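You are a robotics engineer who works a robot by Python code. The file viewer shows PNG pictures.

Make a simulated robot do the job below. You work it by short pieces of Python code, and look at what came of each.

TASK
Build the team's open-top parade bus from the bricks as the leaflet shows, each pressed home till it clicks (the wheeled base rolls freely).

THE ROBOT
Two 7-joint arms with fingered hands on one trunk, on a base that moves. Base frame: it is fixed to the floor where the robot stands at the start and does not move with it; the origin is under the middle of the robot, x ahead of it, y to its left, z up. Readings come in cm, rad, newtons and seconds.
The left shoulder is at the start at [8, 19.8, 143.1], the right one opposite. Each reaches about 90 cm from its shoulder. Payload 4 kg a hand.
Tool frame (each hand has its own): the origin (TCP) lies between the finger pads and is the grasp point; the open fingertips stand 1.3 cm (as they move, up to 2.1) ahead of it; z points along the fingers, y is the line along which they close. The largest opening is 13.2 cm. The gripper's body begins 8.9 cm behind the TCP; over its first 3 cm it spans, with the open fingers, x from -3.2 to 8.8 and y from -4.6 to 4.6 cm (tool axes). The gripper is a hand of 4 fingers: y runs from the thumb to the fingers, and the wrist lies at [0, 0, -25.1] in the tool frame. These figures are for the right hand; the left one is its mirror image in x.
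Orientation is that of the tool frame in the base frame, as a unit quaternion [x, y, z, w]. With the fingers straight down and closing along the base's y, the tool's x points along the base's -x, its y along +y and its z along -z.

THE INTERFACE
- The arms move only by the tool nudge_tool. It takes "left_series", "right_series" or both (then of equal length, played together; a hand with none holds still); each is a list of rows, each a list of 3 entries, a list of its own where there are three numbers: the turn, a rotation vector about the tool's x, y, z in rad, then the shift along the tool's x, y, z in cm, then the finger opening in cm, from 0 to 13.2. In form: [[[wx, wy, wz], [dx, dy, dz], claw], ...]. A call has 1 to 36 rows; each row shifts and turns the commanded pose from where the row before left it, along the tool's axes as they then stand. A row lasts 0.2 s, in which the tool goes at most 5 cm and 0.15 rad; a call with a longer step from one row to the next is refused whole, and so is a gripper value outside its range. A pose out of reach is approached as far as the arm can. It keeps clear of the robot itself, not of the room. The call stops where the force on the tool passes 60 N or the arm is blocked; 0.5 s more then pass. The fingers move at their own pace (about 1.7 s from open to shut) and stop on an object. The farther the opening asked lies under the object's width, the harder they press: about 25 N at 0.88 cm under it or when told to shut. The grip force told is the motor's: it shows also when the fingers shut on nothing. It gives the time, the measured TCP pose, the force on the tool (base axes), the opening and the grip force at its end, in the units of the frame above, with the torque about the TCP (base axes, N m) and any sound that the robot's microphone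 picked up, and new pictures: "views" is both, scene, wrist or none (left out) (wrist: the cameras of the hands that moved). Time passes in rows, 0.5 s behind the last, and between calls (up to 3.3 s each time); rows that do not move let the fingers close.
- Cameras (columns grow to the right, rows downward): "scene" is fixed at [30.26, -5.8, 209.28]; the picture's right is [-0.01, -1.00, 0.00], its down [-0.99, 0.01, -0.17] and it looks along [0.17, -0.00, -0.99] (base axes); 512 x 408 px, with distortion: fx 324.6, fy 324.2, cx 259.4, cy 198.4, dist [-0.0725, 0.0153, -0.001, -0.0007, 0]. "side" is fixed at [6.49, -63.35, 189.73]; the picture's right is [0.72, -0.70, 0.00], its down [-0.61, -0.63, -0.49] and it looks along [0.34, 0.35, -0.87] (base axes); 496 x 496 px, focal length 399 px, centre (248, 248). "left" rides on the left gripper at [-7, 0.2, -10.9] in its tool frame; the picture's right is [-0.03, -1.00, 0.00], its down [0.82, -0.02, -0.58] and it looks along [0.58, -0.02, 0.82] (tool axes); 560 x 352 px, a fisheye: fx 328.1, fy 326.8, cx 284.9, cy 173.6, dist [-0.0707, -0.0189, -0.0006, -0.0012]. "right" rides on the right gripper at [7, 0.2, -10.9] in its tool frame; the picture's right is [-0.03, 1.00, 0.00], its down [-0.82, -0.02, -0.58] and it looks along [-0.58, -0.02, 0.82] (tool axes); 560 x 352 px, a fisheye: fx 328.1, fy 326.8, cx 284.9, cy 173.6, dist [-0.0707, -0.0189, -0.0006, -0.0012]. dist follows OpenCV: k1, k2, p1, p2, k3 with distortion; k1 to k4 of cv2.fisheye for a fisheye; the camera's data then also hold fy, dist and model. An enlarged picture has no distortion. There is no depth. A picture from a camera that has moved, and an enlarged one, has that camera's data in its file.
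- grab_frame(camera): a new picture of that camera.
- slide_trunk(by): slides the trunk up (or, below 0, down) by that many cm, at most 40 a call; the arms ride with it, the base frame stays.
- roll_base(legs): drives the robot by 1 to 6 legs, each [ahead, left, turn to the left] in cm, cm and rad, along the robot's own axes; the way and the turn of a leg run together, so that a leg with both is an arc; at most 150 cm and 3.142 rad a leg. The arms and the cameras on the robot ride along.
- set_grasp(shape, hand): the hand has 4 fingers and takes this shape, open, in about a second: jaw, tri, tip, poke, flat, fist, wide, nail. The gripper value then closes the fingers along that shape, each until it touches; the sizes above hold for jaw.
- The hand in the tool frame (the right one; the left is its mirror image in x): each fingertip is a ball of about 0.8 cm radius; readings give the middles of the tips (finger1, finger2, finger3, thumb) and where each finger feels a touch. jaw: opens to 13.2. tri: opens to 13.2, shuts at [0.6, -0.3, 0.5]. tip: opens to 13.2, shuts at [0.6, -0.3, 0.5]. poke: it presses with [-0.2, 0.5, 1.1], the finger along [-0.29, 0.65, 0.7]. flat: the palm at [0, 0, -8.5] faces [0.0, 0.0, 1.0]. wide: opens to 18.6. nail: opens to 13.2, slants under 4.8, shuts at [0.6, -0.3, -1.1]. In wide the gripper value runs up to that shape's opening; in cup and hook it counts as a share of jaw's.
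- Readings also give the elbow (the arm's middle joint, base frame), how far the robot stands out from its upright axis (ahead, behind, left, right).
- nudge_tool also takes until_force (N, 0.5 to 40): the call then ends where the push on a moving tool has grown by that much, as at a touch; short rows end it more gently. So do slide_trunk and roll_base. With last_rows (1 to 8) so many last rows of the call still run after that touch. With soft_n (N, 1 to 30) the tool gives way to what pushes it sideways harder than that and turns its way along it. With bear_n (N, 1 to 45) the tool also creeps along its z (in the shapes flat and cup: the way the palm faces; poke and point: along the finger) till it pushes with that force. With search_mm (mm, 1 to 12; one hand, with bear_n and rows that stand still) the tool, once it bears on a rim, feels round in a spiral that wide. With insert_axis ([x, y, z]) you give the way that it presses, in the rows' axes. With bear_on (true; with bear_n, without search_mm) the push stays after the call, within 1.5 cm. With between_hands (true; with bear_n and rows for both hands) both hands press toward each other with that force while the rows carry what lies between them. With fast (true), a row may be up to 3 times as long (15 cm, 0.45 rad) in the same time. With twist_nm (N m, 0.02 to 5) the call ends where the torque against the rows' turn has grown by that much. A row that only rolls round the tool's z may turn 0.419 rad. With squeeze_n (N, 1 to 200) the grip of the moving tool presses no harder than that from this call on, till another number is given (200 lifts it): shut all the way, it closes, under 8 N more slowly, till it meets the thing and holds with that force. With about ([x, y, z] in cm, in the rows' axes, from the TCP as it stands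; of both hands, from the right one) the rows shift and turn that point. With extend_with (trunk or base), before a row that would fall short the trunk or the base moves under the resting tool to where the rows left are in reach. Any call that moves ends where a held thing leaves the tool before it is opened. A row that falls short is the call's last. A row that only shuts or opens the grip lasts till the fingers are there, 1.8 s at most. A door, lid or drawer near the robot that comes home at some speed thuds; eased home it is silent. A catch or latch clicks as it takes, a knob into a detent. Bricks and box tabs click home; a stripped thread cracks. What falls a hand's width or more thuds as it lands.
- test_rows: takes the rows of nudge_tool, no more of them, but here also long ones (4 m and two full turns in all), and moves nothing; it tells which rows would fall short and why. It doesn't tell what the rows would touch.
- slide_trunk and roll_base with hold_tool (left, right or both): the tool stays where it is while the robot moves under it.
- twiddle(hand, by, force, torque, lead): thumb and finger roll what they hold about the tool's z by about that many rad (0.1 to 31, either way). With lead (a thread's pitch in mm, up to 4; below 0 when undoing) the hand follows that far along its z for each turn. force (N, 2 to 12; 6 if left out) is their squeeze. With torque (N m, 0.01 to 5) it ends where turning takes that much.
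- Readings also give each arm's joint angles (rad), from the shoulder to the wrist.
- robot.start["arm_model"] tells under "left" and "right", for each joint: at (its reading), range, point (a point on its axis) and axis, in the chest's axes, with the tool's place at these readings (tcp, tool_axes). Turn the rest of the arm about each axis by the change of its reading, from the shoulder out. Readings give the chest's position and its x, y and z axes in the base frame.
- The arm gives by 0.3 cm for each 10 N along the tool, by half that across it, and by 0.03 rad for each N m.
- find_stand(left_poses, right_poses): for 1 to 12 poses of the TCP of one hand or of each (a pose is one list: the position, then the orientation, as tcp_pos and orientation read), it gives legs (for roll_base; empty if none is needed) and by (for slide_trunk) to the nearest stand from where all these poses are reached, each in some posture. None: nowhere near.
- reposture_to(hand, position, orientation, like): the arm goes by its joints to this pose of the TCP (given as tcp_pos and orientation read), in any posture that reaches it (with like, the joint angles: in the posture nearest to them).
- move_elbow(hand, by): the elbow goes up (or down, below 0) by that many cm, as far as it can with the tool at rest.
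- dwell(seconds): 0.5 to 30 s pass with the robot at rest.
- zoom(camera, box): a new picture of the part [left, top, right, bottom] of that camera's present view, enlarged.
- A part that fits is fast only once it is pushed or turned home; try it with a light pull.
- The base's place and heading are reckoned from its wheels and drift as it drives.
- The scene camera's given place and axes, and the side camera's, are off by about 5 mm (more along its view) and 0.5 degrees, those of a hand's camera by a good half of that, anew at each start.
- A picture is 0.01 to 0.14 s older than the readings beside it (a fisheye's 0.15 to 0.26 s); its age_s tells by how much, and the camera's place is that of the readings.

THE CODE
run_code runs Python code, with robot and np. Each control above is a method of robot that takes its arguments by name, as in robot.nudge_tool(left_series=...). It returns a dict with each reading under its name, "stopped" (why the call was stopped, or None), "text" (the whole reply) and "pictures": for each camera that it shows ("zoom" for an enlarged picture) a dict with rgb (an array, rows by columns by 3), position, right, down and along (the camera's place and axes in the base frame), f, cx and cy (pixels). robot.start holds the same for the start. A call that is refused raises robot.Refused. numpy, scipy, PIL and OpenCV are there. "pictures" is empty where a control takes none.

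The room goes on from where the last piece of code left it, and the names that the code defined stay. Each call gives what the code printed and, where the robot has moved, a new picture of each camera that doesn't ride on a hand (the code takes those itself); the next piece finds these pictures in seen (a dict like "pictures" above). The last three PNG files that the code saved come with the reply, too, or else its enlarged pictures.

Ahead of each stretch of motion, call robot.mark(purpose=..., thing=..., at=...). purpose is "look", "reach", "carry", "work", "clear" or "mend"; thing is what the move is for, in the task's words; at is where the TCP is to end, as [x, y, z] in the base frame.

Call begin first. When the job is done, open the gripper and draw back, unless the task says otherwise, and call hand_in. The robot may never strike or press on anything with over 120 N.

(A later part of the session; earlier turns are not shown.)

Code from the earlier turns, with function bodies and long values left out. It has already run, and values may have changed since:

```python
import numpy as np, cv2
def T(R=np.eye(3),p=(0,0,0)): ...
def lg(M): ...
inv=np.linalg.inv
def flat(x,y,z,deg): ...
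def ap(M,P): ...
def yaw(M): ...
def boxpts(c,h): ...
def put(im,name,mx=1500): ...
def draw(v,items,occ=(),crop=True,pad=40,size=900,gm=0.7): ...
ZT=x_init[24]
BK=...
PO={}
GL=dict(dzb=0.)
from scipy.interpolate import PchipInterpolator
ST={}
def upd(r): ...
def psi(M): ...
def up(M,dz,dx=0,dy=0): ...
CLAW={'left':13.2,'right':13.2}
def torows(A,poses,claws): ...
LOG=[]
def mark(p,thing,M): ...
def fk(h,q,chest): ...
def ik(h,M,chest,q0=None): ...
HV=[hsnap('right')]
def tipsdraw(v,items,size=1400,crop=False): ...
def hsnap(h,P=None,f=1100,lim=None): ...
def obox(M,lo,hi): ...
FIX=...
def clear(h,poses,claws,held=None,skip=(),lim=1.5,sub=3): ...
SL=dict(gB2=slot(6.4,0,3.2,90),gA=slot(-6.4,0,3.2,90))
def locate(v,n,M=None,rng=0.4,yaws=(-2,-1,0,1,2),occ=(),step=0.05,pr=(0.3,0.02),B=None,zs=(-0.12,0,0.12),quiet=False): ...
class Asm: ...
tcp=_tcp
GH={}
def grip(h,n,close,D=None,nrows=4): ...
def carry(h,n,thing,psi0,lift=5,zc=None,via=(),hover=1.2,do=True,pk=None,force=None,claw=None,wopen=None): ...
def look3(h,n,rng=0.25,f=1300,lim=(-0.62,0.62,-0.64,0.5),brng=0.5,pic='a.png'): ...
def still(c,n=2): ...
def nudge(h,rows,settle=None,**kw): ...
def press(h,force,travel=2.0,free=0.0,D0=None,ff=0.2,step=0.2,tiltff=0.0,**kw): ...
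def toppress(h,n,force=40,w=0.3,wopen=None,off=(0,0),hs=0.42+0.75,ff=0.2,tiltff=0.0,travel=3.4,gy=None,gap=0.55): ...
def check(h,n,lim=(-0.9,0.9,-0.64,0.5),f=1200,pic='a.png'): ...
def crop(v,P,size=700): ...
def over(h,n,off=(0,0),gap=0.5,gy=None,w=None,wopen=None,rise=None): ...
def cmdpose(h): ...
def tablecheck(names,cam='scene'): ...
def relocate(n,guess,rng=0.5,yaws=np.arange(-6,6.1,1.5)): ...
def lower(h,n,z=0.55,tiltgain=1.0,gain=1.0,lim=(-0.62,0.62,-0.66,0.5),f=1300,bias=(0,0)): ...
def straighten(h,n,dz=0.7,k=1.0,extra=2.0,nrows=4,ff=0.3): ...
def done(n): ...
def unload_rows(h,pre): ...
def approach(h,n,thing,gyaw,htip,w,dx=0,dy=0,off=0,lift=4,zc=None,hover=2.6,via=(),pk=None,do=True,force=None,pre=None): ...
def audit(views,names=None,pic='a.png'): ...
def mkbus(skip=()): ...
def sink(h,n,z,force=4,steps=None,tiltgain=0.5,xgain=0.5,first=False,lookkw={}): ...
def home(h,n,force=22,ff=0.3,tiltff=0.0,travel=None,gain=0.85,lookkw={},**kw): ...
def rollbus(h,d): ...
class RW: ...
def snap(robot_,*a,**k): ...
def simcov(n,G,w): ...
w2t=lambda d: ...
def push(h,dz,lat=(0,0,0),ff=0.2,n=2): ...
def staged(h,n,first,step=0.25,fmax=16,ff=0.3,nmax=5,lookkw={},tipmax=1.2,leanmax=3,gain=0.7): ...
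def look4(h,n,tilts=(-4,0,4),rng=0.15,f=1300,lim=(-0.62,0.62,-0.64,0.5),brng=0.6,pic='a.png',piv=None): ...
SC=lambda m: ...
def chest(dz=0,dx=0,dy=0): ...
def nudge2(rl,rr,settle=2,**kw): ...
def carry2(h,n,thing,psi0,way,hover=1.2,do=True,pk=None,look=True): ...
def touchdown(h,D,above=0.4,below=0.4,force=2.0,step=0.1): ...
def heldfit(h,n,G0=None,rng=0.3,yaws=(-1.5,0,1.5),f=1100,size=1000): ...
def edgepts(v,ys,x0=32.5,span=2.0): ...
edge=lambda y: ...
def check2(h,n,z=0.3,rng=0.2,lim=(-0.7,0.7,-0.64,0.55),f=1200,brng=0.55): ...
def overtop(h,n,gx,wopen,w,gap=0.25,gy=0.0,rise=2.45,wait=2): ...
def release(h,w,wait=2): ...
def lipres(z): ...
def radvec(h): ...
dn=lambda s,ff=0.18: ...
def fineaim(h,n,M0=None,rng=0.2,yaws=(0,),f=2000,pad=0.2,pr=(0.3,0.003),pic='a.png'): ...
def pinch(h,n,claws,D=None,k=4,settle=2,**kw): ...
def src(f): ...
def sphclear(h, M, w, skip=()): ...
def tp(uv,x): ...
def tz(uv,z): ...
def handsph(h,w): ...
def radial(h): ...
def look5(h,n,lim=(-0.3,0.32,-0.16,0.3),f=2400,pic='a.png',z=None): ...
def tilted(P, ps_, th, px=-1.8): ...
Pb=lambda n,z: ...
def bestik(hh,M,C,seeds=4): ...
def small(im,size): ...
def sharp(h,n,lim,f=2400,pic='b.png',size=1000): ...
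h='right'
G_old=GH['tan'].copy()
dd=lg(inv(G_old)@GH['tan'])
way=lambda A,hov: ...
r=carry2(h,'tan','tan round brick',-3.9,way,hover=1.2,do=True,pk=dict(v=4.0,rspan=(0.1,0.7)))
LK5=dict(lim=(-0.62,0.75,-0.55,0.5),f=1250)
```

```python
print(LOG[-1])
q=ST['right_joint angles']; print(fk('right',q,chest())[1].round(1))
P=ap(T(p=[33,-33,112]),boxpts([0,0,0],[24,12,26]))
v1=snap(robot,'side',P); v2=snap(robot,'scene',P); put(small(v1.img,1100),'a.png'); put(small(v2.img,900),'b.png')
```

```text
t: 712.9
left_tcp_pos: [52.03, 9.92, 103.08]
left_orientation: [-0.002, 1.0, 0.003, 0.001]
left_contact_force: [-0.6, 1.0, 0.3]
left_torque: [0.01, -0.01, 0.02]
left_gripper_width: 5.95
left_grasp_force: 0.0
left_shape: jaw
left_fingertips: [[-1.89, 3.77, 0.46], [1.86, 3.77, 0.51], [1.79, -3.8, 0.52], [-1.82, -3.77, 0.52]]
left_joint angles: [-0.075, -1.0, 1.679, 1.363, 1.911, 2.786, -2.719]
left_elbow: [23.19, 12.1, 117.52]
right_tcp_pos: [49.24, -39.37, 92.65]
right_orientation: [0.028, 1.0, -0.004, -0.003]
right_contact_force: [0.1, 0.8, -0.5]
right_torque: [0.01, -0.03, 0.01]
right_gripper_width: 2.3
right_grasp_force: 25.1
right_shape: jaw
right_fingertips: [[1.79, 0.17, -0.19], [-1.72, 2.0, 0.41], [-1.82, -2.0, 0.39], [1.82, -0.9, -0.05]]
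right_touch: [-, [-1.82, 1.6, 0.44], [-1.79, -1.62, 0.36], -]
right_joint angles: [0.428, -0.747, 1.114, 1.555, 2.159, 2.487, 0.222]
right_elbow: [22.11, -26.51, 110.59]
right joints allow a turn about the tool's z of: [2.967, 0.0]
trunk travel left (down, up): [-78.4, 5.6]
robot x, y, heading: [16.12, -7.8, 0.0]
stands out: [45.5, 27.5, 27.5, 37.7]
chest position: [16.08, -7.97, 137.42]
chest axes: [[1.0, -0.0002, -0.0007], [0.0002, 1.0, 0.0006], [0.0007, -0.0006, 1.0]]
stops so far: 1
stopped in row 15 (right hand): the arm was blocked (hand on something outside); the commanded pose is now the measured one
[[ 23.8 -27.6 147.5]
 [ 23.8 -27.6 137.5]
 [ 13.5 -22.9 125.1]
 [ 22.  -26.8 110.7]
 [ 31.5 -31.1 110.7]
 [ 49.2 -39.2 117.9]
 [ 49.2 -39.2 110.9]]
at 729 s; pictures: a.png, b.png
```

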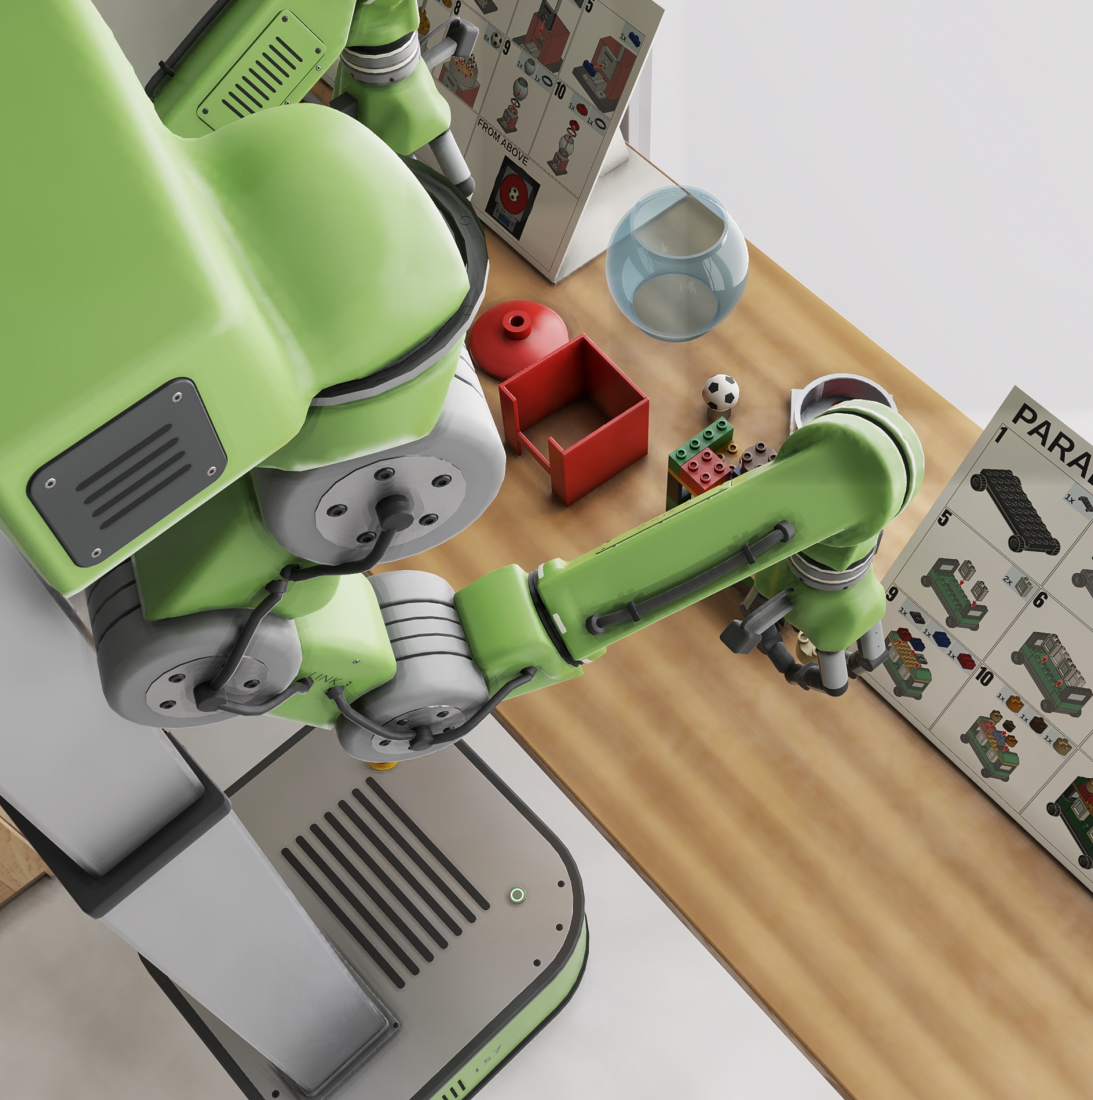

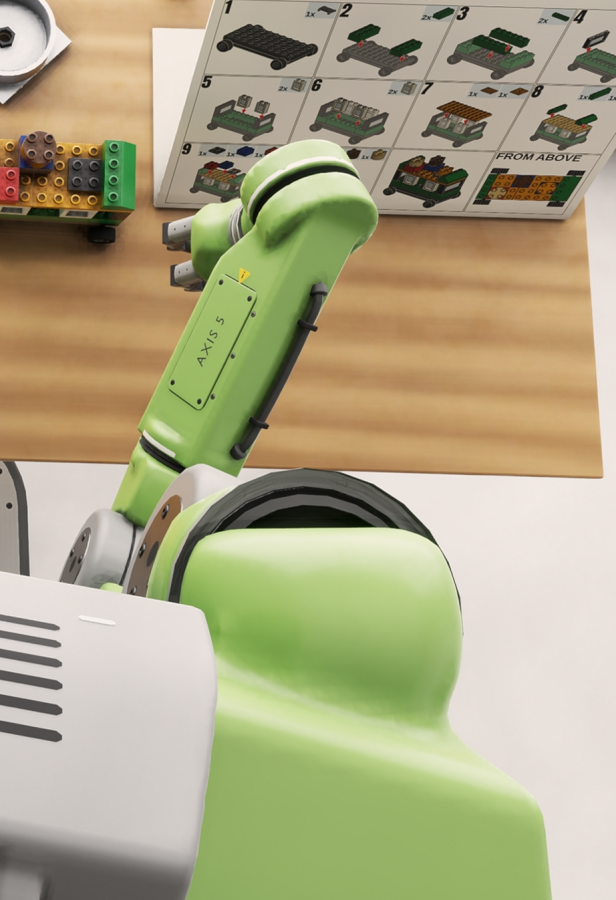

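```python
way=lambda A,hov:[[53.2,-37.2,93.6],[56.0,-30,94.7],[56.2,-23.5,94.7],[hov[0,3]-0.1,hov[1,3]+0.1,93.9],hov]
carry2(h,'tan','tan round brick',-3.9,way,hover=1.2,do=False,pk=dict(v=2.8,rspan=(0.3,0.9)))
```

```text
rows 11 psi -4 way {'bus:brn': (0.06, 10, 72), 'bus:brn^': (0.38, 9, 72), 'bus:red^': (0.78, 10, 64), 'bus:g14^': (0.85, 10, 58), 'bus:blue^': (0.92, 10, 72)}
at seat {'bus:g14^': (0.21, 1, 11), 'bus:brn': (0.46, 1, 1), 'bus:g14': (0.63, 1, 11), 'bus:brn^': (0.72, 1, 2), 'bus:red^': (0.74, 1, 0), 'bus:red': (0.85, 1, 0)}
[[ 49.7 -39.1  92.8  -3.2]
 [ 50.9 -38.4  93.1  -3.2]
 [ 52.8 -37.   93.5  -3.2]
 [ 54.2 -34.6  94.   -3.2]
 [ 55.1 -32.1  94.4  -3.3]
 [ 55.8 -29.4  94.6  -3.5]
 [ 56.1 -26.6  94.7  -3.6]
 [ 56.2 -23.9  94.6  -3.8]
 [ 56.2 -21.5  94.1  -3.8]
 [ 56.2 -20.6  93.1  -3.8]
 [ 56.2 -20.7  92.6  -3.8]]
at 731 s; pictures: scene, side
```

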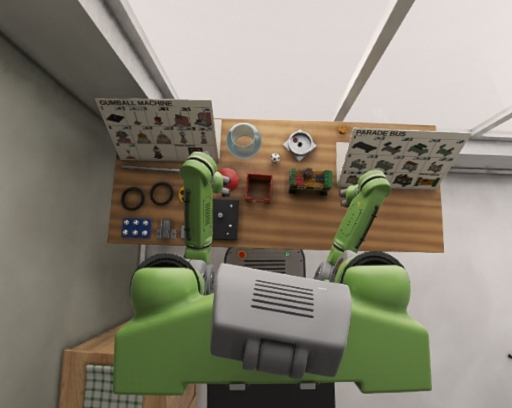

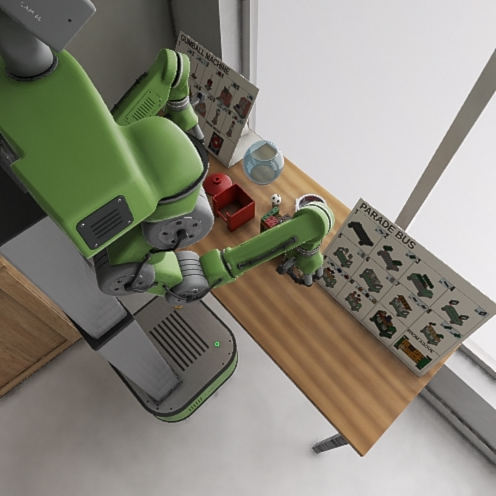

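```python
r=carry2(h,'tan','tan round brick',-3.9,way,hover=1.2,do=True,pk=dict(v=2.8,rspan=(0.3,0.9)))
print(ST['right_joint angles'],ST['right_elbow'],ST['chest position'])
if r and not r['stopped']: look3(h,'tan',brng=0.6,**LK5)
```

```text
rows 11 psi -4 way {'bus:brn': (0.06, 10, 72), 'bus:brn^': (0.38, 9, 72), 'bus:red^': (0.78, 10, 64), 'bus:g14^': (0.85, 10, 58), 'bus:blue^': (0.92, 10, 72)}
at seat {'bus:g14^': (0.21, 1, 11), 'bus:brn': (0.46, 1, 1), 'bus:g14': (0.63, 1, 11), 'bus:brn^': (0.72, 1, 2), 'bus:red^': (0.74, 1, 0), 'bus:red': (0.85, 1, 0)}
t 736.5 right [ 56.19 -20.79  92.6 ] psi -3.67 tilt [-0.33  0.58] F [0.1, -0.4, 0.5] Tq [0.01, 0.03, -0.01] w 2.3 g 25.0  
    left_mean force: [-0.01, -0.14, -0.1] | right_mean force: [-0.03, 0.32, -0.09] | right_touch: [-, [-1.81, 1.58, 0.39], [-1.79, -1.6, 0.43], -] | right joints allow a turn about the tool's z of: [2.443, -4.014] | stops so far: 1
[[1.79, 0.17, -0.19], [-1.72, 2.0, 0.41], [-1.82, -2.0, 0.39], [1.82, -0.9, -0.05]] None
[-0.202, -0.476, 0.969, 1.464, 2.105, 2.574, 0.798] [27.54, -26.92, 109.84] [16.17, -7.76, 137.68]
tan at [ 57.721 -20.845  90.51 ] yaw -93.82 moved [ 0.002 -0.005 -0.004] inl 0.74 of 184 rms 0.008
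bus at [ 58.91  -25.596  77.819] yaw -93.92 moved [-0.091  0.062  0.076] inl 0.56 of 1108 rms 0.009
held [-1.508 -0.007  2.14 ] yaw -90.07 tilt [ 0.6  -0.37]
>>> in slot frame [0.143 0.078 1.17 ] [ 0.05 -0.11  0.1 ]  bus tilt [-0.05 -0.01]
at 740 s; pictures: scene, side, a.png
```

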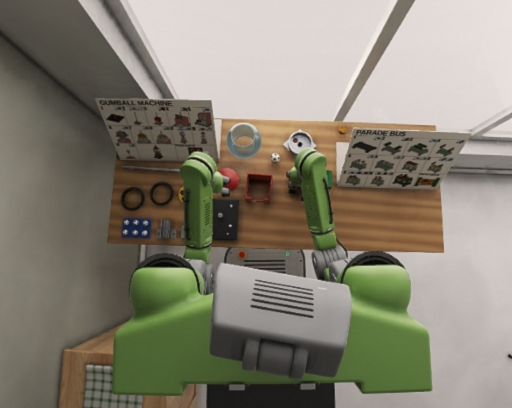

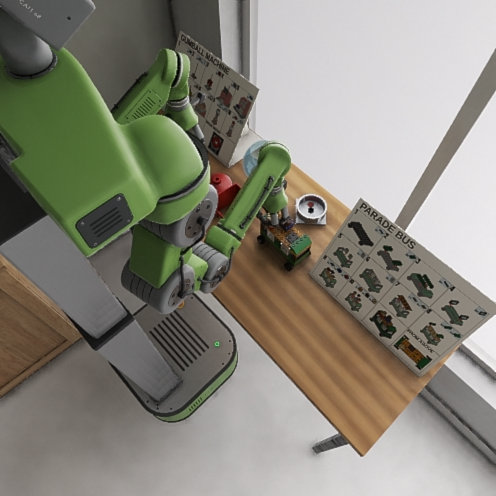

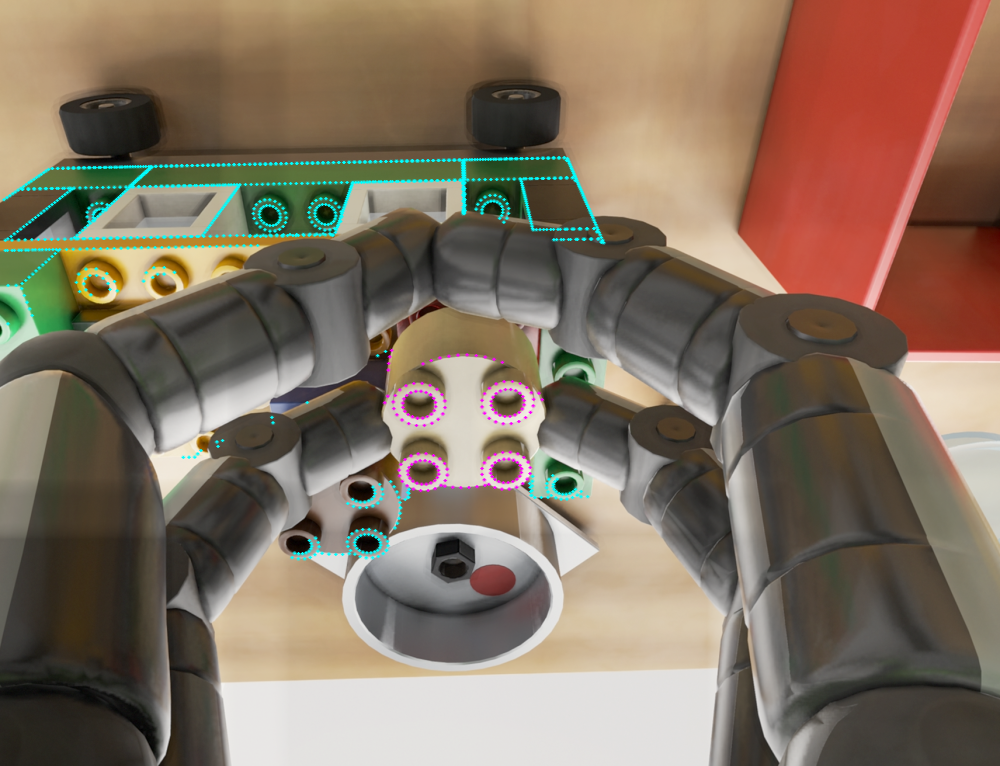

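```python
mark('carry','tan round brick',up(tcp(h),-0.62))
LK5=dict(lim=(-0.75,0.55,-0.55,0.4),f=1250)
lower(h,'tan',z=0.55,tiltgain=0.0,**LK5)
sharp(h,'tan',(-0.33,0.3,-0.12,0.3))
```

```text
move [ 0.071  0.143  0.621 -0.    -0.     0.002]
t 741.0 right [ 56.22 -20.58  91.94] psi -3.67 tilt [-0.33  0.58] F [-0.3, 0.7, -0.9] Tq [0.02, 0.06, 0.02] w 2.3 g 25.0  
    left_mean force: [0.51, 0.32, 0.22] | right_mean force: [-0.54, 0.67, -0.08] | right_touch: [-, [-1.72, 1.67, 0.39], [-1.85, -1.58, 0.4], -] | right joints allow a turn about the tool's z of: [2.443, -4.014] | stops so far: 1
tan at [ 57.725 -20.707  89.816] yaw -93.77 moved [ 0.023 -0.004 -0.021] inl 0.74 of 183 rms 0.009
bus at [ 58.921 -25.698  77.775] yaw -93.82 moved [-0.08  -0.039  0.031] inl 0.59 of 1159 rms 0.009
held [-1.532 -0.009  2.161] yaw -90.07 tilt [ 0.76 -0.41]
>>> in slot frame [-0.081  0.062  0.527] [ 0.27 -0.19  0.06]  bus tilt [-0.06 -0.09]
bus at [ 58.919 -25.657  77.764] yaw -93.87 moved [-0.002  0.041 -0.011] inl 0.68 of 209 rms 0.009
>>> sharp [-0.076  0.051  0.535] [ 0.19 -0.34  0.12]
at 749 s; pictures: scene, side, a.png, b.png
```

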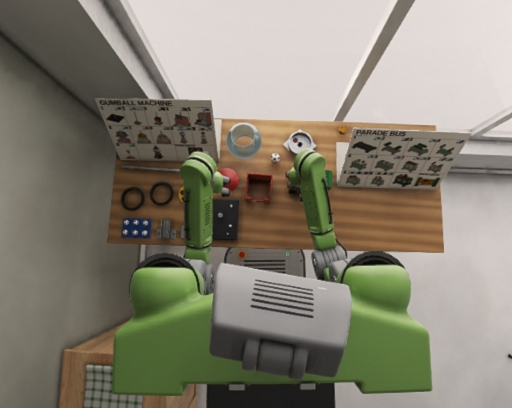

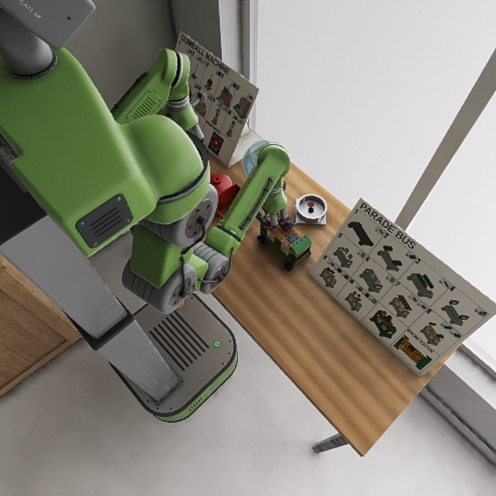

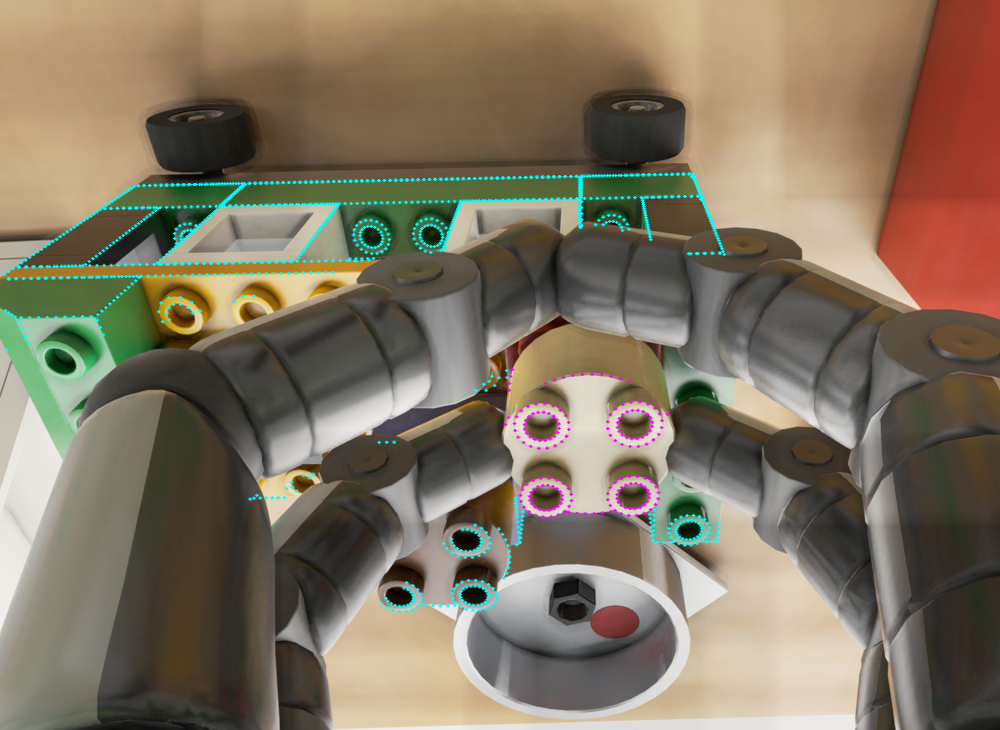

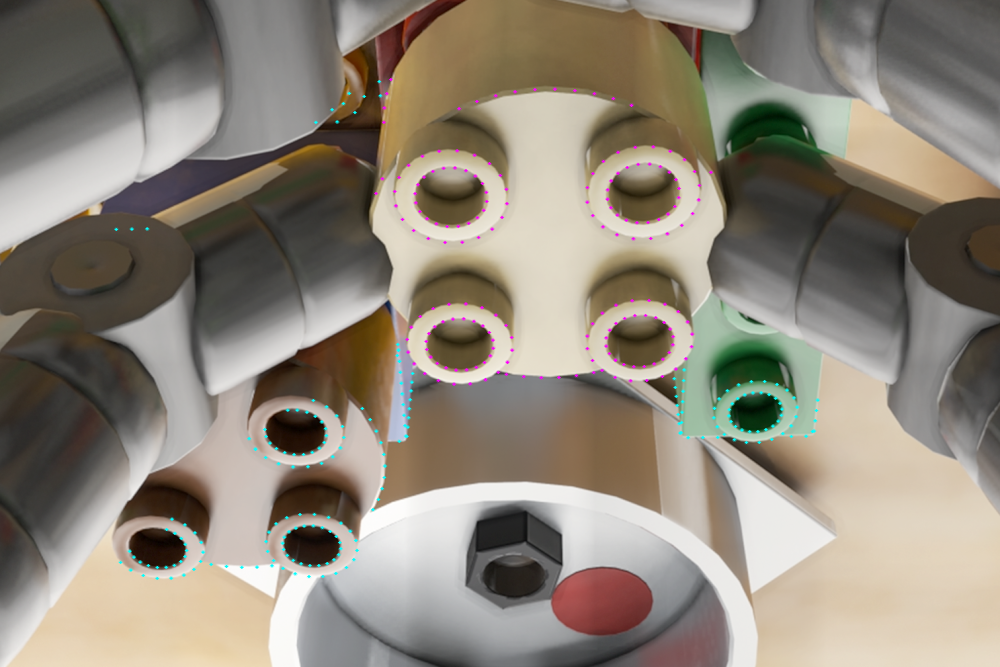

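```python
lower(h,'tan',z=0.48,tiltgain=0.0,gain=0.85,**LK5)
```

```text
move [ 0.052 -0.068  0.048 -0.    -0.     0.001]
t 751.6 right [ 56.26 -20.61  91.97] psi -3.67 tilt [-0.33  0.58] F [1.2, 0.0, 0.1] Tq [0.01, 0.0, 0.01] w 2.3 g 25.1  
    left_mean force: [-0.31, 0.4, 0.03] | right_mean force: [-0.06, -0.04, 0.13] | right_touch: [-, [-1.82, 1.67, 0.33], [-1.74, -1.63, 0.34], -] | right joints allow a turn about the tool's z of: [2.443, -4.014] | stops so far: 1
tan at [ 57.549 -20.73   89.8  ] yaw -93.75 moved [ 0.002 -0.    -0.003] inl 0.74 of 183 rms 0.009
bus at [ 58.855 -25.631  77.763] yaw -93.76 moved [-0.146  0.027  0.019] inl 0.59 of 1149 rms 0.009
held [-1.535 -0.009  2.164] yaw -90.07 tilt [ 0.77 -0.42]
>>> in slot frame [-0.008 -0.03   0.515] [ 0.3  -0.23  0.01]  bus tilt [-0.02  0.01]
at 755 s; pictures: scene, side, a.png
```

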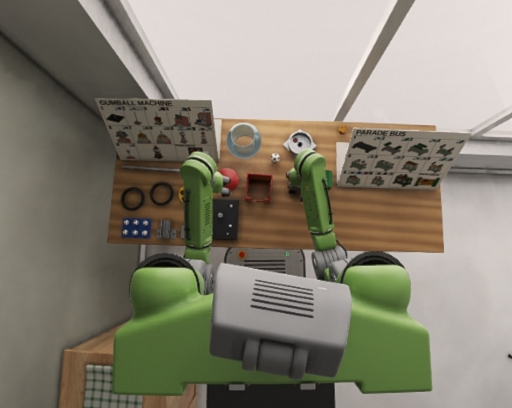

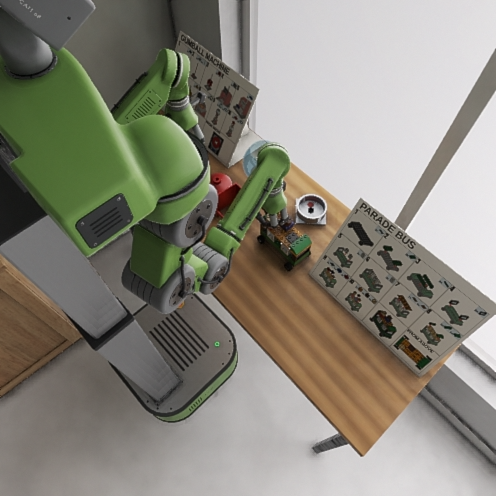

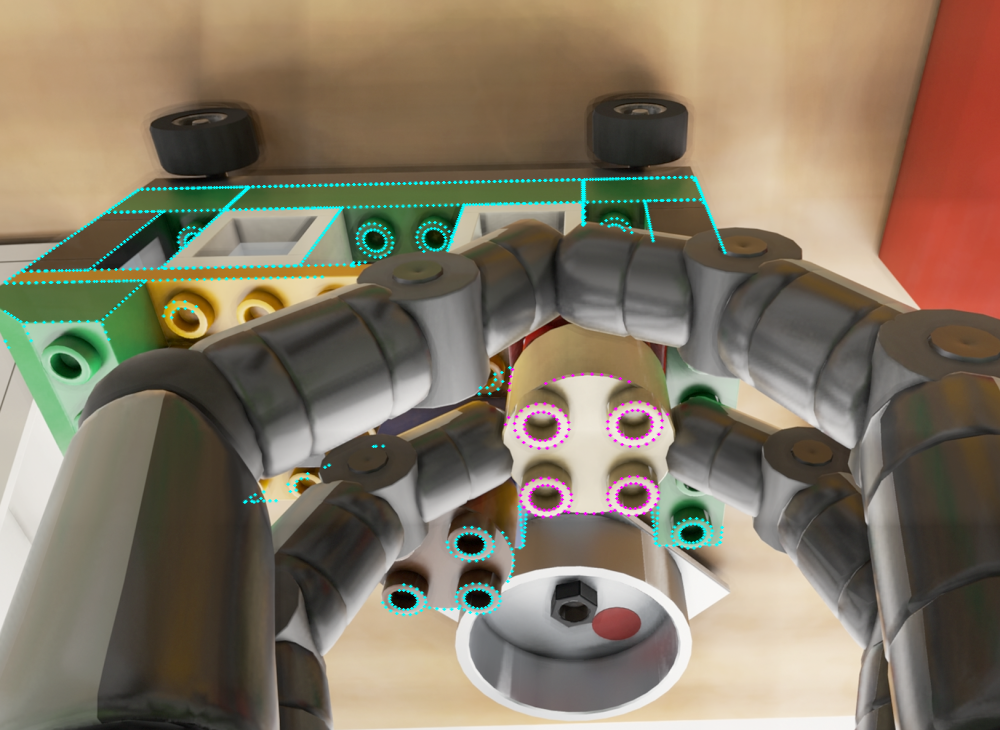

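```python
staged(h,'tan',0.5,step=0.3,fmax=15,ff=0.12,lookkw=LK5,nmax=5,leanmax=4)
```

```text
t 755.8 right [ 56.19 -20.7   91.76] psi -3.67 tilt [-0.22  0.35] F [0.7, 0.1, 4.1] Tq [-0.04, -0.07, 0.01] w 2.31 g 25.4  
    left_mean force: [0.25, 0.1, -0.1] | right_mean force: [0.32, -0.02, 4.31] | right_touch: [-, [-1.74, 1.44, 0.45], [-1.83, -1.54, 0.39], -] | right joints allow a turn about the tool's z of: [2.443, -4.014] | stops so far: 1
tan at [ 57.607 -20.859  89.525] yaw -93.76 moved [-0.026 -0.002  0.063] inl 0.75 of 184 rms 0.008
bus at [ 58.855 -25.749  77.725] yaw -93.70 moved [-0.146 -0.091 -0.018] inl 0.59 of 1152 rms 0.009
held [-1.508 -0.012  2.101] yaw -90.04 tilt [ 0.3  -0.26]
>>> in slot frame [-0.     0.025  0.277] [ 0.01 -0.06 -0.06]  bus tilt [-0.06  0.  ]
t 761.3 right [ 56.2  -20.6   91.59] psi -3.67 tilt [-0.23  0.01] F [0.7, 0.5, 8.6] Tq [-0.02, -0.14, 0.01] w 2.31 g 24.6  
    left_mean force: [-0.19, 0.09, -0.18] | right_mean force: [0.95, 0.03, 8.3] | right_touch: [-, [-1.75, 1.54, 0.35], [-1.82, -1.61, 0.44], -] | right joints allow a turn about the tool's z of: [2.443, -4.014] | stops so far: 1
tan at [ 57.619 -20.754  89.626] yaw -93.64 moved [ 0.013 -0.002  0.031] inl 0.74 of 185 rms 0.009
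bus at [ 58.879 -25.652  77.866] yaw -93.63 moved [-0.122  0.007  0.122] inl 0.59 of 1152 rms 0.009
held [-1.522 -0.013  2.071] yaw -89.98 tilt [ 0.56 -0.05]
>>> in slot frame [0.001 0.03  0.243] [ 0.55  0.22 -0.01]  bus tilt [-0.01 -0.04]
t 766.9 right [ 56.09 -20.55  91.29] psi -3.67 tilt [-0.23 -0.11] F [-0.3, 0.0, 10.4] Tq [0.03, -0.21, 0.0] w 2.32 g 24.4  
    left_mean force: [-0.41, -0.1, 0.63] | right_mean force: [0.69, -0.05, 10.29] | right_touch: [-, [-1.77, 1.5, 0.34], [-1.7, -1.64, 0.46], -] | right joints allow a turn about the tool's z of: [2.443, -4.189] | stops so far: 1
tan at [ 57.561 -20.714  89.249] yaw -93.77 moved [-0.004  0.001  0.034] inl 0.74 of 185 rms 0.009
bus at [ 58.801 -25.586  77.696] yaw -93.72 moved [-0.2    0.072 -0.047] inl 0.59 of 1127 rms 0.009
held [-1.518 -0.012  2.037] yaw -89.99 tilt [0.57 0.15]
>>> in slot frame [-0.008  0.03   0.02 ] [ 0.71  0.41 -0.05]  bus tilt [-0.09  0.13]
t 772.4 right [ 56.11 -20.67  91.28] psi -3.55 tilt [-0.13 -0.34] F [2.1, 0.1, 14.4] Tq [-0.08, -0.26, 0.0] w 2.32 g 24.9  
    left_mean force: [0.16, -0.04, -0.34] | right_mean force: [1.03, -0.2, 13.13] | right_touch: [-, [-1.79, 1.5, 0.43], [-1.82, -1.6, 0.39], -] | right joints allow a turn about the tool's z of: [2.443, -4.189] | heard: click | stops so far: 1
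tan at [ 57.623 -20.81   89.231] yaw -93.72 moved [-0.013 -0.001  0.043] inl 0.74 of 185 rms 0.009
bus at [ 58.878 -25.707  77.759] yaw -93.69 moved [-0.123 -0.049  0.015] inl 0.58 of 1125 rms 0.009
held [-1.505 -0.014  1.994] yaw -89.98 tilt [-0.2  -0.22]
>>> in slot frame [-0.003  0.025 -0.048] [ 0.15  0.02 -0.03]  bus tilt [-0.04 -0.01]
CLICK
at 775 s; pictures: scene, side, a.png
```

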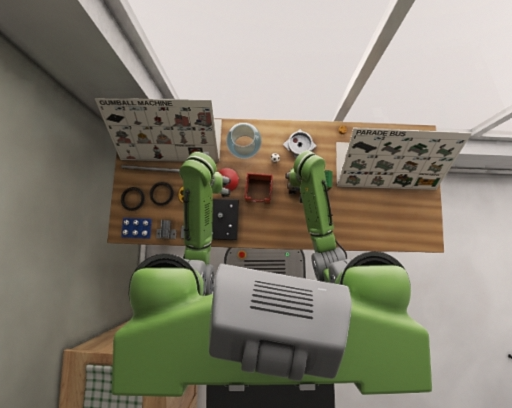

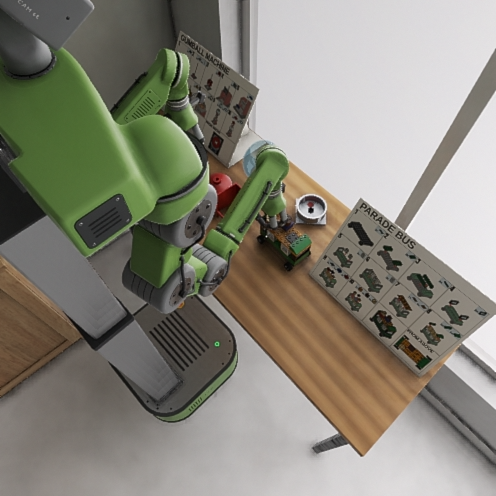

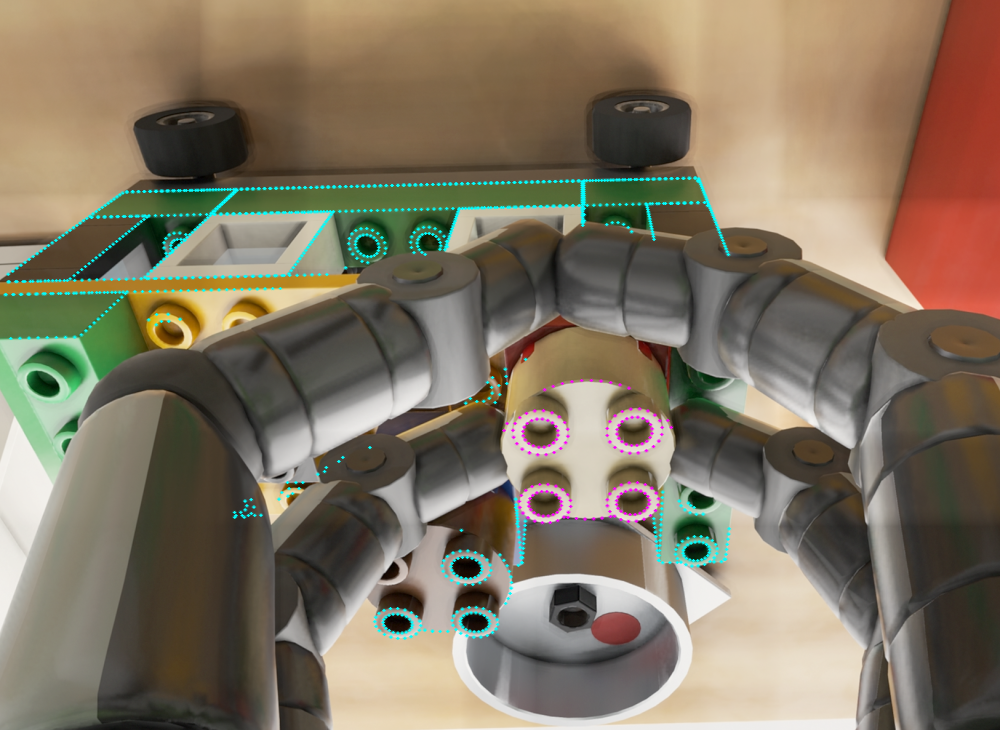

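```python
done('tan')
A=tcp(h); mark('clear','tan round brick',up(A,3))
r=nudge(h,unload_rows(h,None)+[[[0,0,0],[0,0,-0.22],CLAW[h]],[[0,0,0],[0,0,0],3.8]]+still(3.8,2),settle=0); print(r[h+'_fingertips']); assert not r['stopped']
def path(keys,nrows,px=-1.8):
    """keys: (s, P of the pinch point, psi, lean); smooth ease in and out"""
    s=[k[0] for k in keys]; Y=np.array([np.r_[k[1],k[2],k[3]] for k in keys]); f=PchipInterpolator(s,Y)
    u=np.arange(1,nrows+1)/nrows; a=0.18; vm=1/(1-a)
    e=np.where(u<a,vm*u*u/(2*a),np.where(u>1-a,1-vm*(1-u)**2/(2*a),vm*(u-a/2)))
    return [tilted(y[:3],y[3],y[4],px) for y in f(e)]
def steps(rows): return max(np.linalg.norm(r_[0]) for r_ in rows),max(np.linalg.norm(r_[1]) for r_ in rows)
TH=33; PSI=104; A=tcp(h); P0=ap(A,[-1.8,0,0.4]); Po=PO['org'][:3,3]+[0,0,1.7]; DZ=6.5
keys=[(0,P0,psi(A),0),(0.07,P0+[0,0,2.6],psi(A),0),(0.14,P0+[1.5,0,4.2],psi(A)+3,0),(0.45,[69,-22.5,96],48,12),(0.72,[78.5,-29.5,93.5],88,25),(0.9,Po+[-0.5,2.0,DZ+4.2],PSI-1,TH-1),(1,Po+[0,0,DZ+3.0],PSI,TH)]
ps=path(keys,26); rows=torows(A,ps,[3.8]*8+[4.2]*18); print(steps(rows))
print(clear(h,ps[2:],[4.2]*len(ps),lim=1.5)); Mg=tilted(Po,PSI,TH); print('down',clear(h,[ps[-1],up(Mg,3),Mg],[4.2]*3,skip=('org',),lim=2))
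print(robot.test_rows(right_series=rows)['text'][:300])
print(np.array([np.r_[ap(p,[-1.8,0,0.4]),ap(p,[0,0,-25.1])] for p in ps]).round(1))
q,e=ik(h,Mg,chest(-DZ),ST['right_joint angles']); print(q.round(2),e,fk(h,q,chest(-DZ))[1].round(1))
```

```text
t 777.4 right [ 56.36 -20.67  91.51] psi -3.67 tilt [-0.33  0.47] F [0.6, -0.7, 0.6] Tq [0.0, 0.0, 0.04] w 3.87 g 0.1  
    left_mean force: [-0.04, 0.16, 0.2] | right_mean force: [0.33, -0.16, -0.06] | right joints allow a turn about the tool's z of: [2.443, -4.014] | stops so far: 1
[[1.81, 2.62, 0.51], [-1.79, 2.71, 0.48], [-1.84, -2.65, 0.46], [1.82, -2.7, 0.48]]
(np.float64(0.15997506265284442), np.float64(3.3478919191756633))
{'bus:brn^': (0.88, 0, 0), 'bus:brn': (0.95, 0, 0), 'bus:tan^': (1.04, 0, 0), 'bus:tan': (1.08, 0, 0), 'leaflet': (2.99, 23, 47)}
down {'leaf foot': (1.55, 2, 13), 'leaflet': (2.99, 0, 47)}
every row is in reach
right fingertips at the last pose, as now bent (base frame): [[80.2, -45.2, 90.7], [79.4, -42.3, 88.8], [84.6, -41.0, 88.8], [85.3, -43.9, 90.7]]
[[ 58.2 -20.8  91.3  56.4 -20.7 116.8]
 [ 58.2 -20.8  91.9  56.4 -20.7 117.4]
 [ 58.2 -20.8  92.9  56.4 -20.7 118.4]
 [ 58.2 -20.8  94.   56.4 -20.7 119.5]
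 [ 59.2 -20.8  95.1  57.4 -20.7 120.6]
 [ 60.4 -20.8  95.4  58.8 -20.9 121. ]
 [ 61.7 -20.9  95.6  60.5 -21.1 121.2]
 [ 63.1 -21.1  95.8  62.7 -21.2 121.3]
 [ 64.5 -21.4  95.9  65.  -21.2 121.4]
 [ 66.  -21.7  95.9  67.4 -20.9 121.5]
 [ 67.6 -22.1  96.   69.6 -20.4 121.4]
 [ 69.1 -22.5  96.   71.5 -19.8 121.3]
 [ 70.8 -23.2  95.9  73.3 -19.4 121. ]
 [ 72.6 -24.1  95.5  75.1 -19.2 120.5]
 [ 74.4 -25.3  95.1  76.6 -19.1 119.8]
 [ 76.2 -26.8  94.5  77.7 -19.3 118.9]
 [ 77.7 -28.3  93.9  78.5 -19.8 118. ]
 [ 78.8 -30.1  93.3  78.9 -20.7 117.1]
 [ 79.9 -32.8  92.5  79.  -22.5 115.8]
 [ 80.8 -35.9  91.5  79.  -24.9 114.5]
 [ 81.4 -38.5  90.5  78.9 -27.  113.2]
 [ 81.8 -40.   89.9  79.  -28.2 112.4]
 [ 82.  -40.8  89.4  79.1 -28.9 111.8]
 [ 82.1 -41.3  89.1  79.2 -29.3 111.5]
 [ 82.2 -41.4  89.   79.2 -29.4 111.4]
 [ 82.2 -41.5  88.9  79.2 -29.5 111.3]]
[ 0.03  0.67  0.23  0.5   2.12  1.52 -0.59] 0.00010505062740199751 [[ 23.8 -27.5 141.2]
 [ 23.9 -27.5 131.2]
 [ 34.3 -27.9 118. ]
 [ 49.7 -28.4 110.4]
 [ 58.7 -28.7 105.3]
 [ 79.2 -29.4 101.8]
 [ 80.1 -33.1  96. ]]
at 777 s; pictures: scene, side
```

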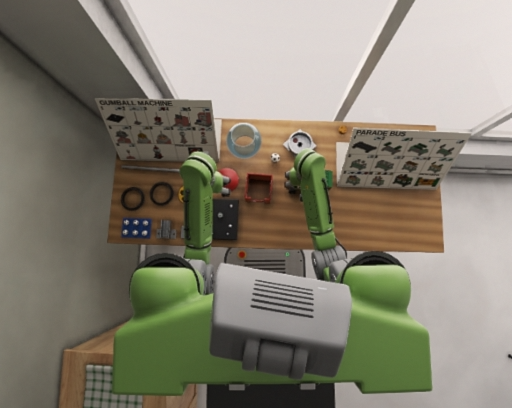

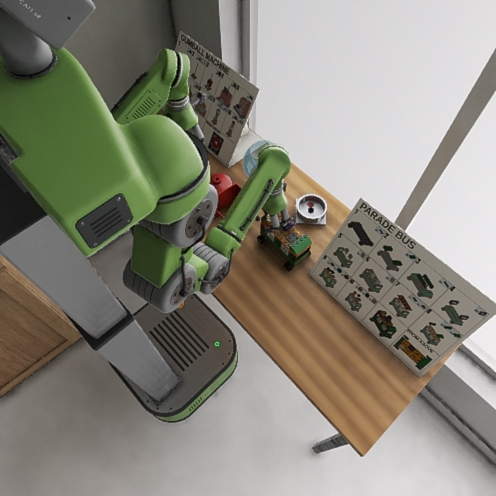

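```python
vs=snap(robot,'scene',ap(T(p=[95,-45,110]),boxpts([0,0,0],[25,45,35]))); vd=snap(robot,'side',ap(T(p=[95,-60,90]),boxpts([0,0,0],[25,50,45])))
print(vs.img.shape,vd.img.shape); put(small(vs.img,1000),'a.png'); put(small(vd.img,1000),'b.png')
```

```text
(1100, 2414, 3) (2748, 2630, 3)
at 777 s; pictures: a.png, b.png
```

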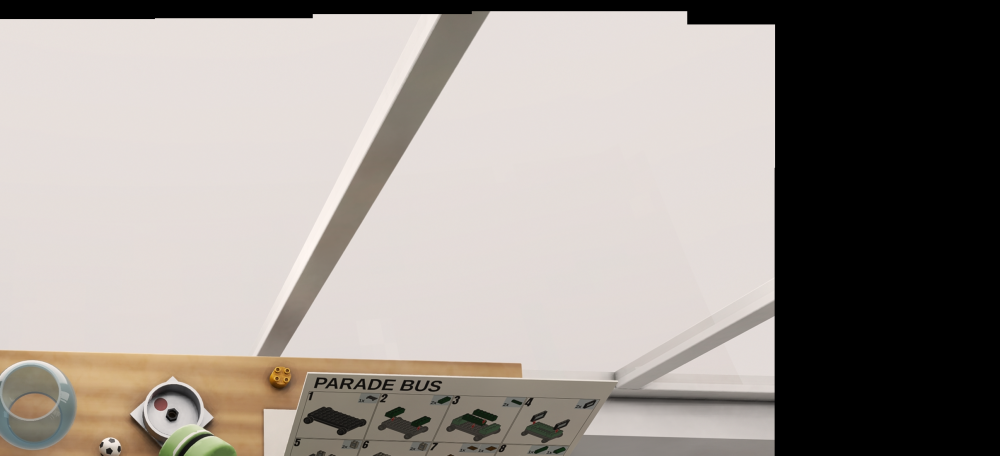

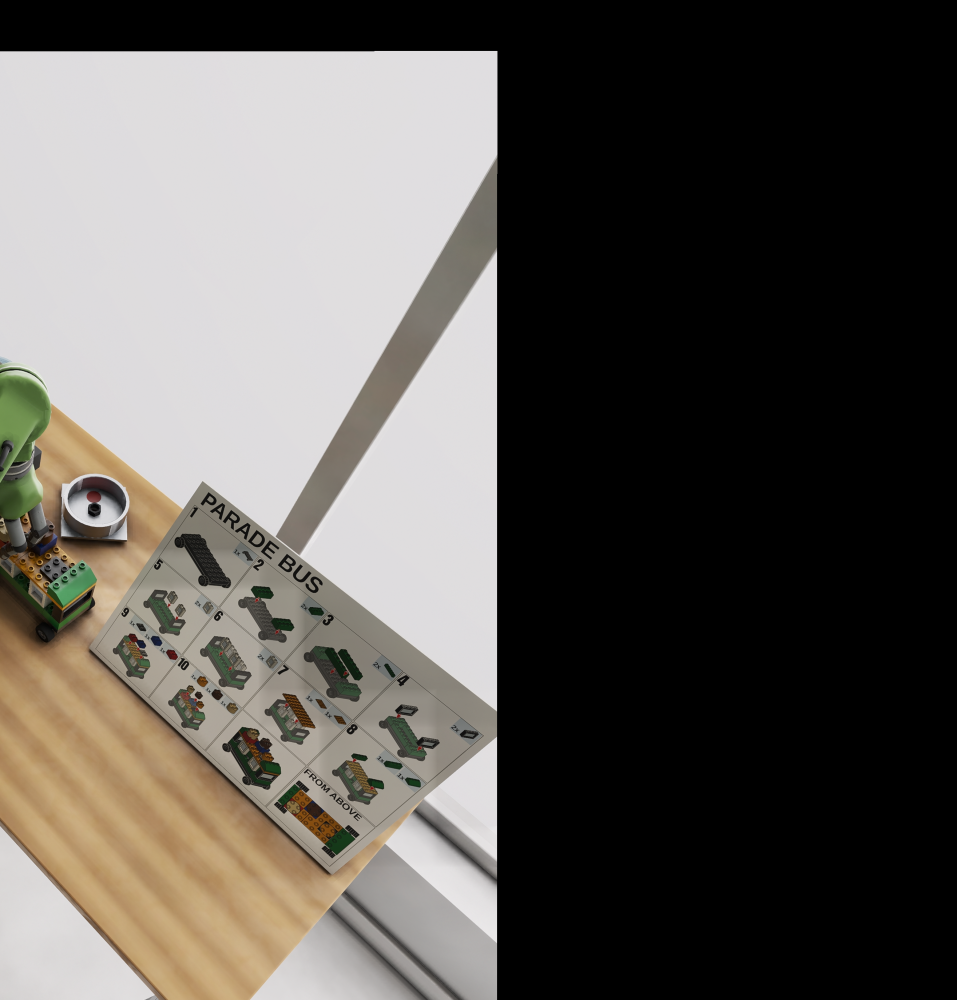

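```python
def plane(v,a,b):
    k=max(v.img.shape[:2])/1000; o,d=v.ray(np.array([a,b],float)*k); n=np.cross(d[0],d[1]); n/=np.linalg.norm(n); return n,n@np.ravel(o)[:3]
n1,c1=plane(vs,(490,12),(280,356)); n2,c2=plane(vd,(497,250),(301,553))
n3,c3=plane(vs,(443,14),(262,356)); n4,c4=plane(vd,(497,157),(277,535))
for (na,ca,nb,cb) in ((n1,c1,n2,c2),(n3,c3,n4,c4)):
    for z in (80,110): print(z,np.linalg.solve(np.array([na[:2],nb[:2]]),[ca-na[2]*z,cb-nb[2]*z]).round(1),end=' ; ')
    print()
k=max(vs.img.shape[:2])/1000
for uv in ((100,352),(280,356),(520,363)): print('table far edge',vs.onz(np.array([uv],float)*k,ZT).round(1))
```

```text
80 [ 97.3 -48.9] ; 110 [ 97.3 -48.9] ; 
80 [ 96.5 -44.4] ; 110 [ 96.9 -44.3] ; 
table far edge [[ 87.6 -11.   77.7]]
table far edge [[ 86.4 -41.9  77.7]]
table far edge [[ 84.6 -83.   77.7]]
at 777 s; pictures: none, as the robot has not moved
```

```python
FIX['window']=obox(T(p=[0,0,0]),[96,-120,0],[104,70,200])
ps=path(keys,29); rows=torows(A,ps,[3.8]*8+[4.2]*21); print(steps(rows)); assert steps(rows)[0]<0.15
t=robot.test_rows(right_series=rows)['text']; assert t.startswith('every row'),t
print(clear(h,ps[2:],[4.2]*len(ps),lim=1.5))
GL['thing']='orange round brick'; mark('reach','orange round brick',Mg); r=nudge(h,rows); print(r['stopped'],ST['right_joint angles'],ST['right_elbow'],ST['chest position'])
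v=hsnap(h,f=1100); M,m=locate(v,'org',rng=0.8,yaws=(-4,-2,0,2,4)); HV.append(v); put(tipsdraw(v,[(BK['org'],M)],size=1100),'a.png')
```

```text
(np.float64(0.14332572528957652), np.float64(2.998684267986963))
{'bus:brn': (0.71, 0, 0), 'bus:brn^': (0.72, 0, 0), 'bus:tan': (0.85, 0, 0), 'bus:tan^': (0.9, 0, 0), 'leaflet': (2.99, 26, 47)}
t 783.8 right [ 82.26 -42.93  90.1 ] psi 103.81 tilt [-0.27 32.99] F [-0.3, 0.4, 0.2] Tq [-0.02, 0.02, 0.0] w 4.23 g 0.1  
    left_mean force: [-0.03, -0.32, 0.07] | right_mean force: [-0.11, -0.05, 0.01] | right joints allow a turn about the tool's z of: [3.665, -2.443] | stops so far: 1
None [0.035, 0.539, 0.525, 0.391, 2.101, 1.585, -0.635] [48.88, -28.21, 118.2] [16.31, -7.75, 137.8]
org at [ 82.305 -41.515  77.854] yaw -93.18 moved [ 0.141 -0.042  0.111] inl 0.44 of 220 rms 0.012
at 784 s; pictures: scene, side, a.png
```

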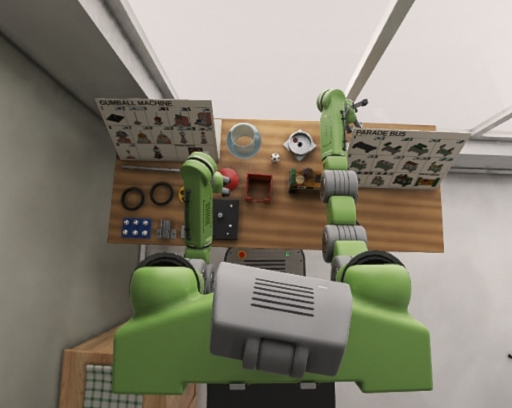

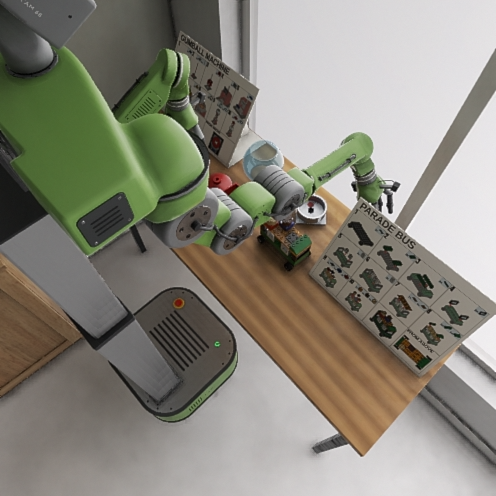

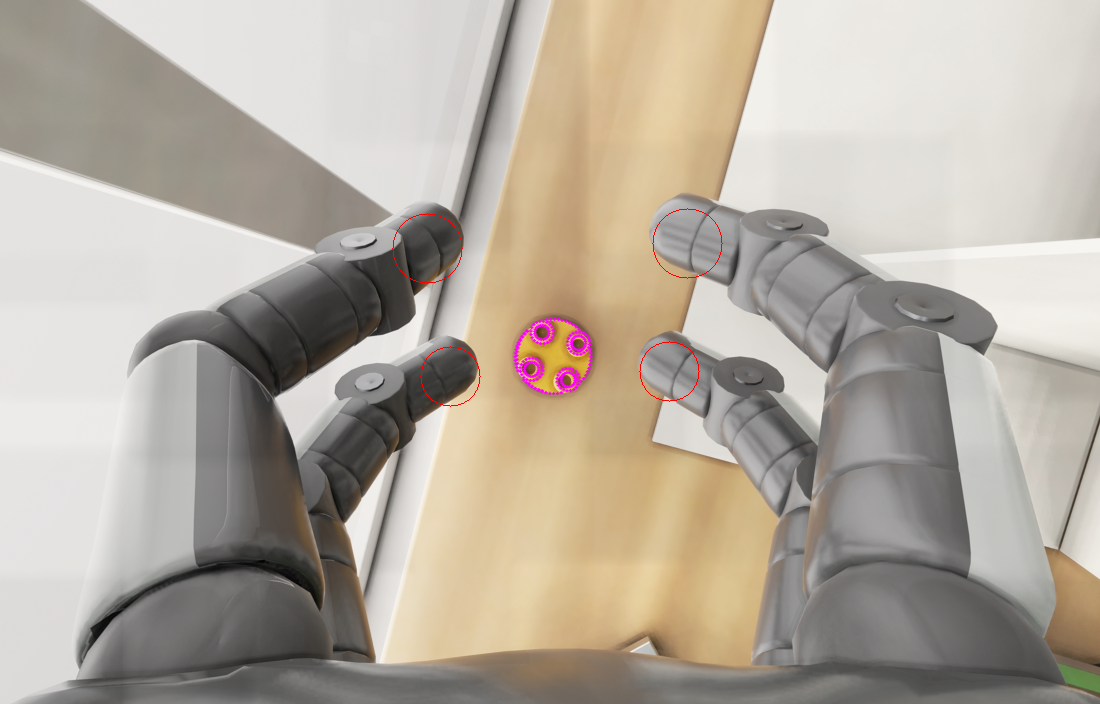

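```python
q_=ap(inv(v.pose()),M[:3,3]+[0,0,1.0]).ravel(); cx,cy=q_[0]/q_[2],q_[1]/q_[2]
v=hsnap(h,f=2600,lim=(cx-0.14,cx+0.14,cy-0.14,cy+0.14)); M,m=locate(v,'org',flat(M[0,3],M[1,3],ZT,yaw(M)),rng=0.3,yaws=(-12,-9,-6,-3,0,3),pr=(0.3,0.003)); put(draw(v,[(BK['org'],M)],crop=False,size=700),'a.png')
```

```text
org at [ 82.144 -41.679  77.864] yaw -98.44 moved [-0.161 -0.165  0.121] inl 0.75 of 200 rms 0.009
at 784 s; pictures: a.png
```

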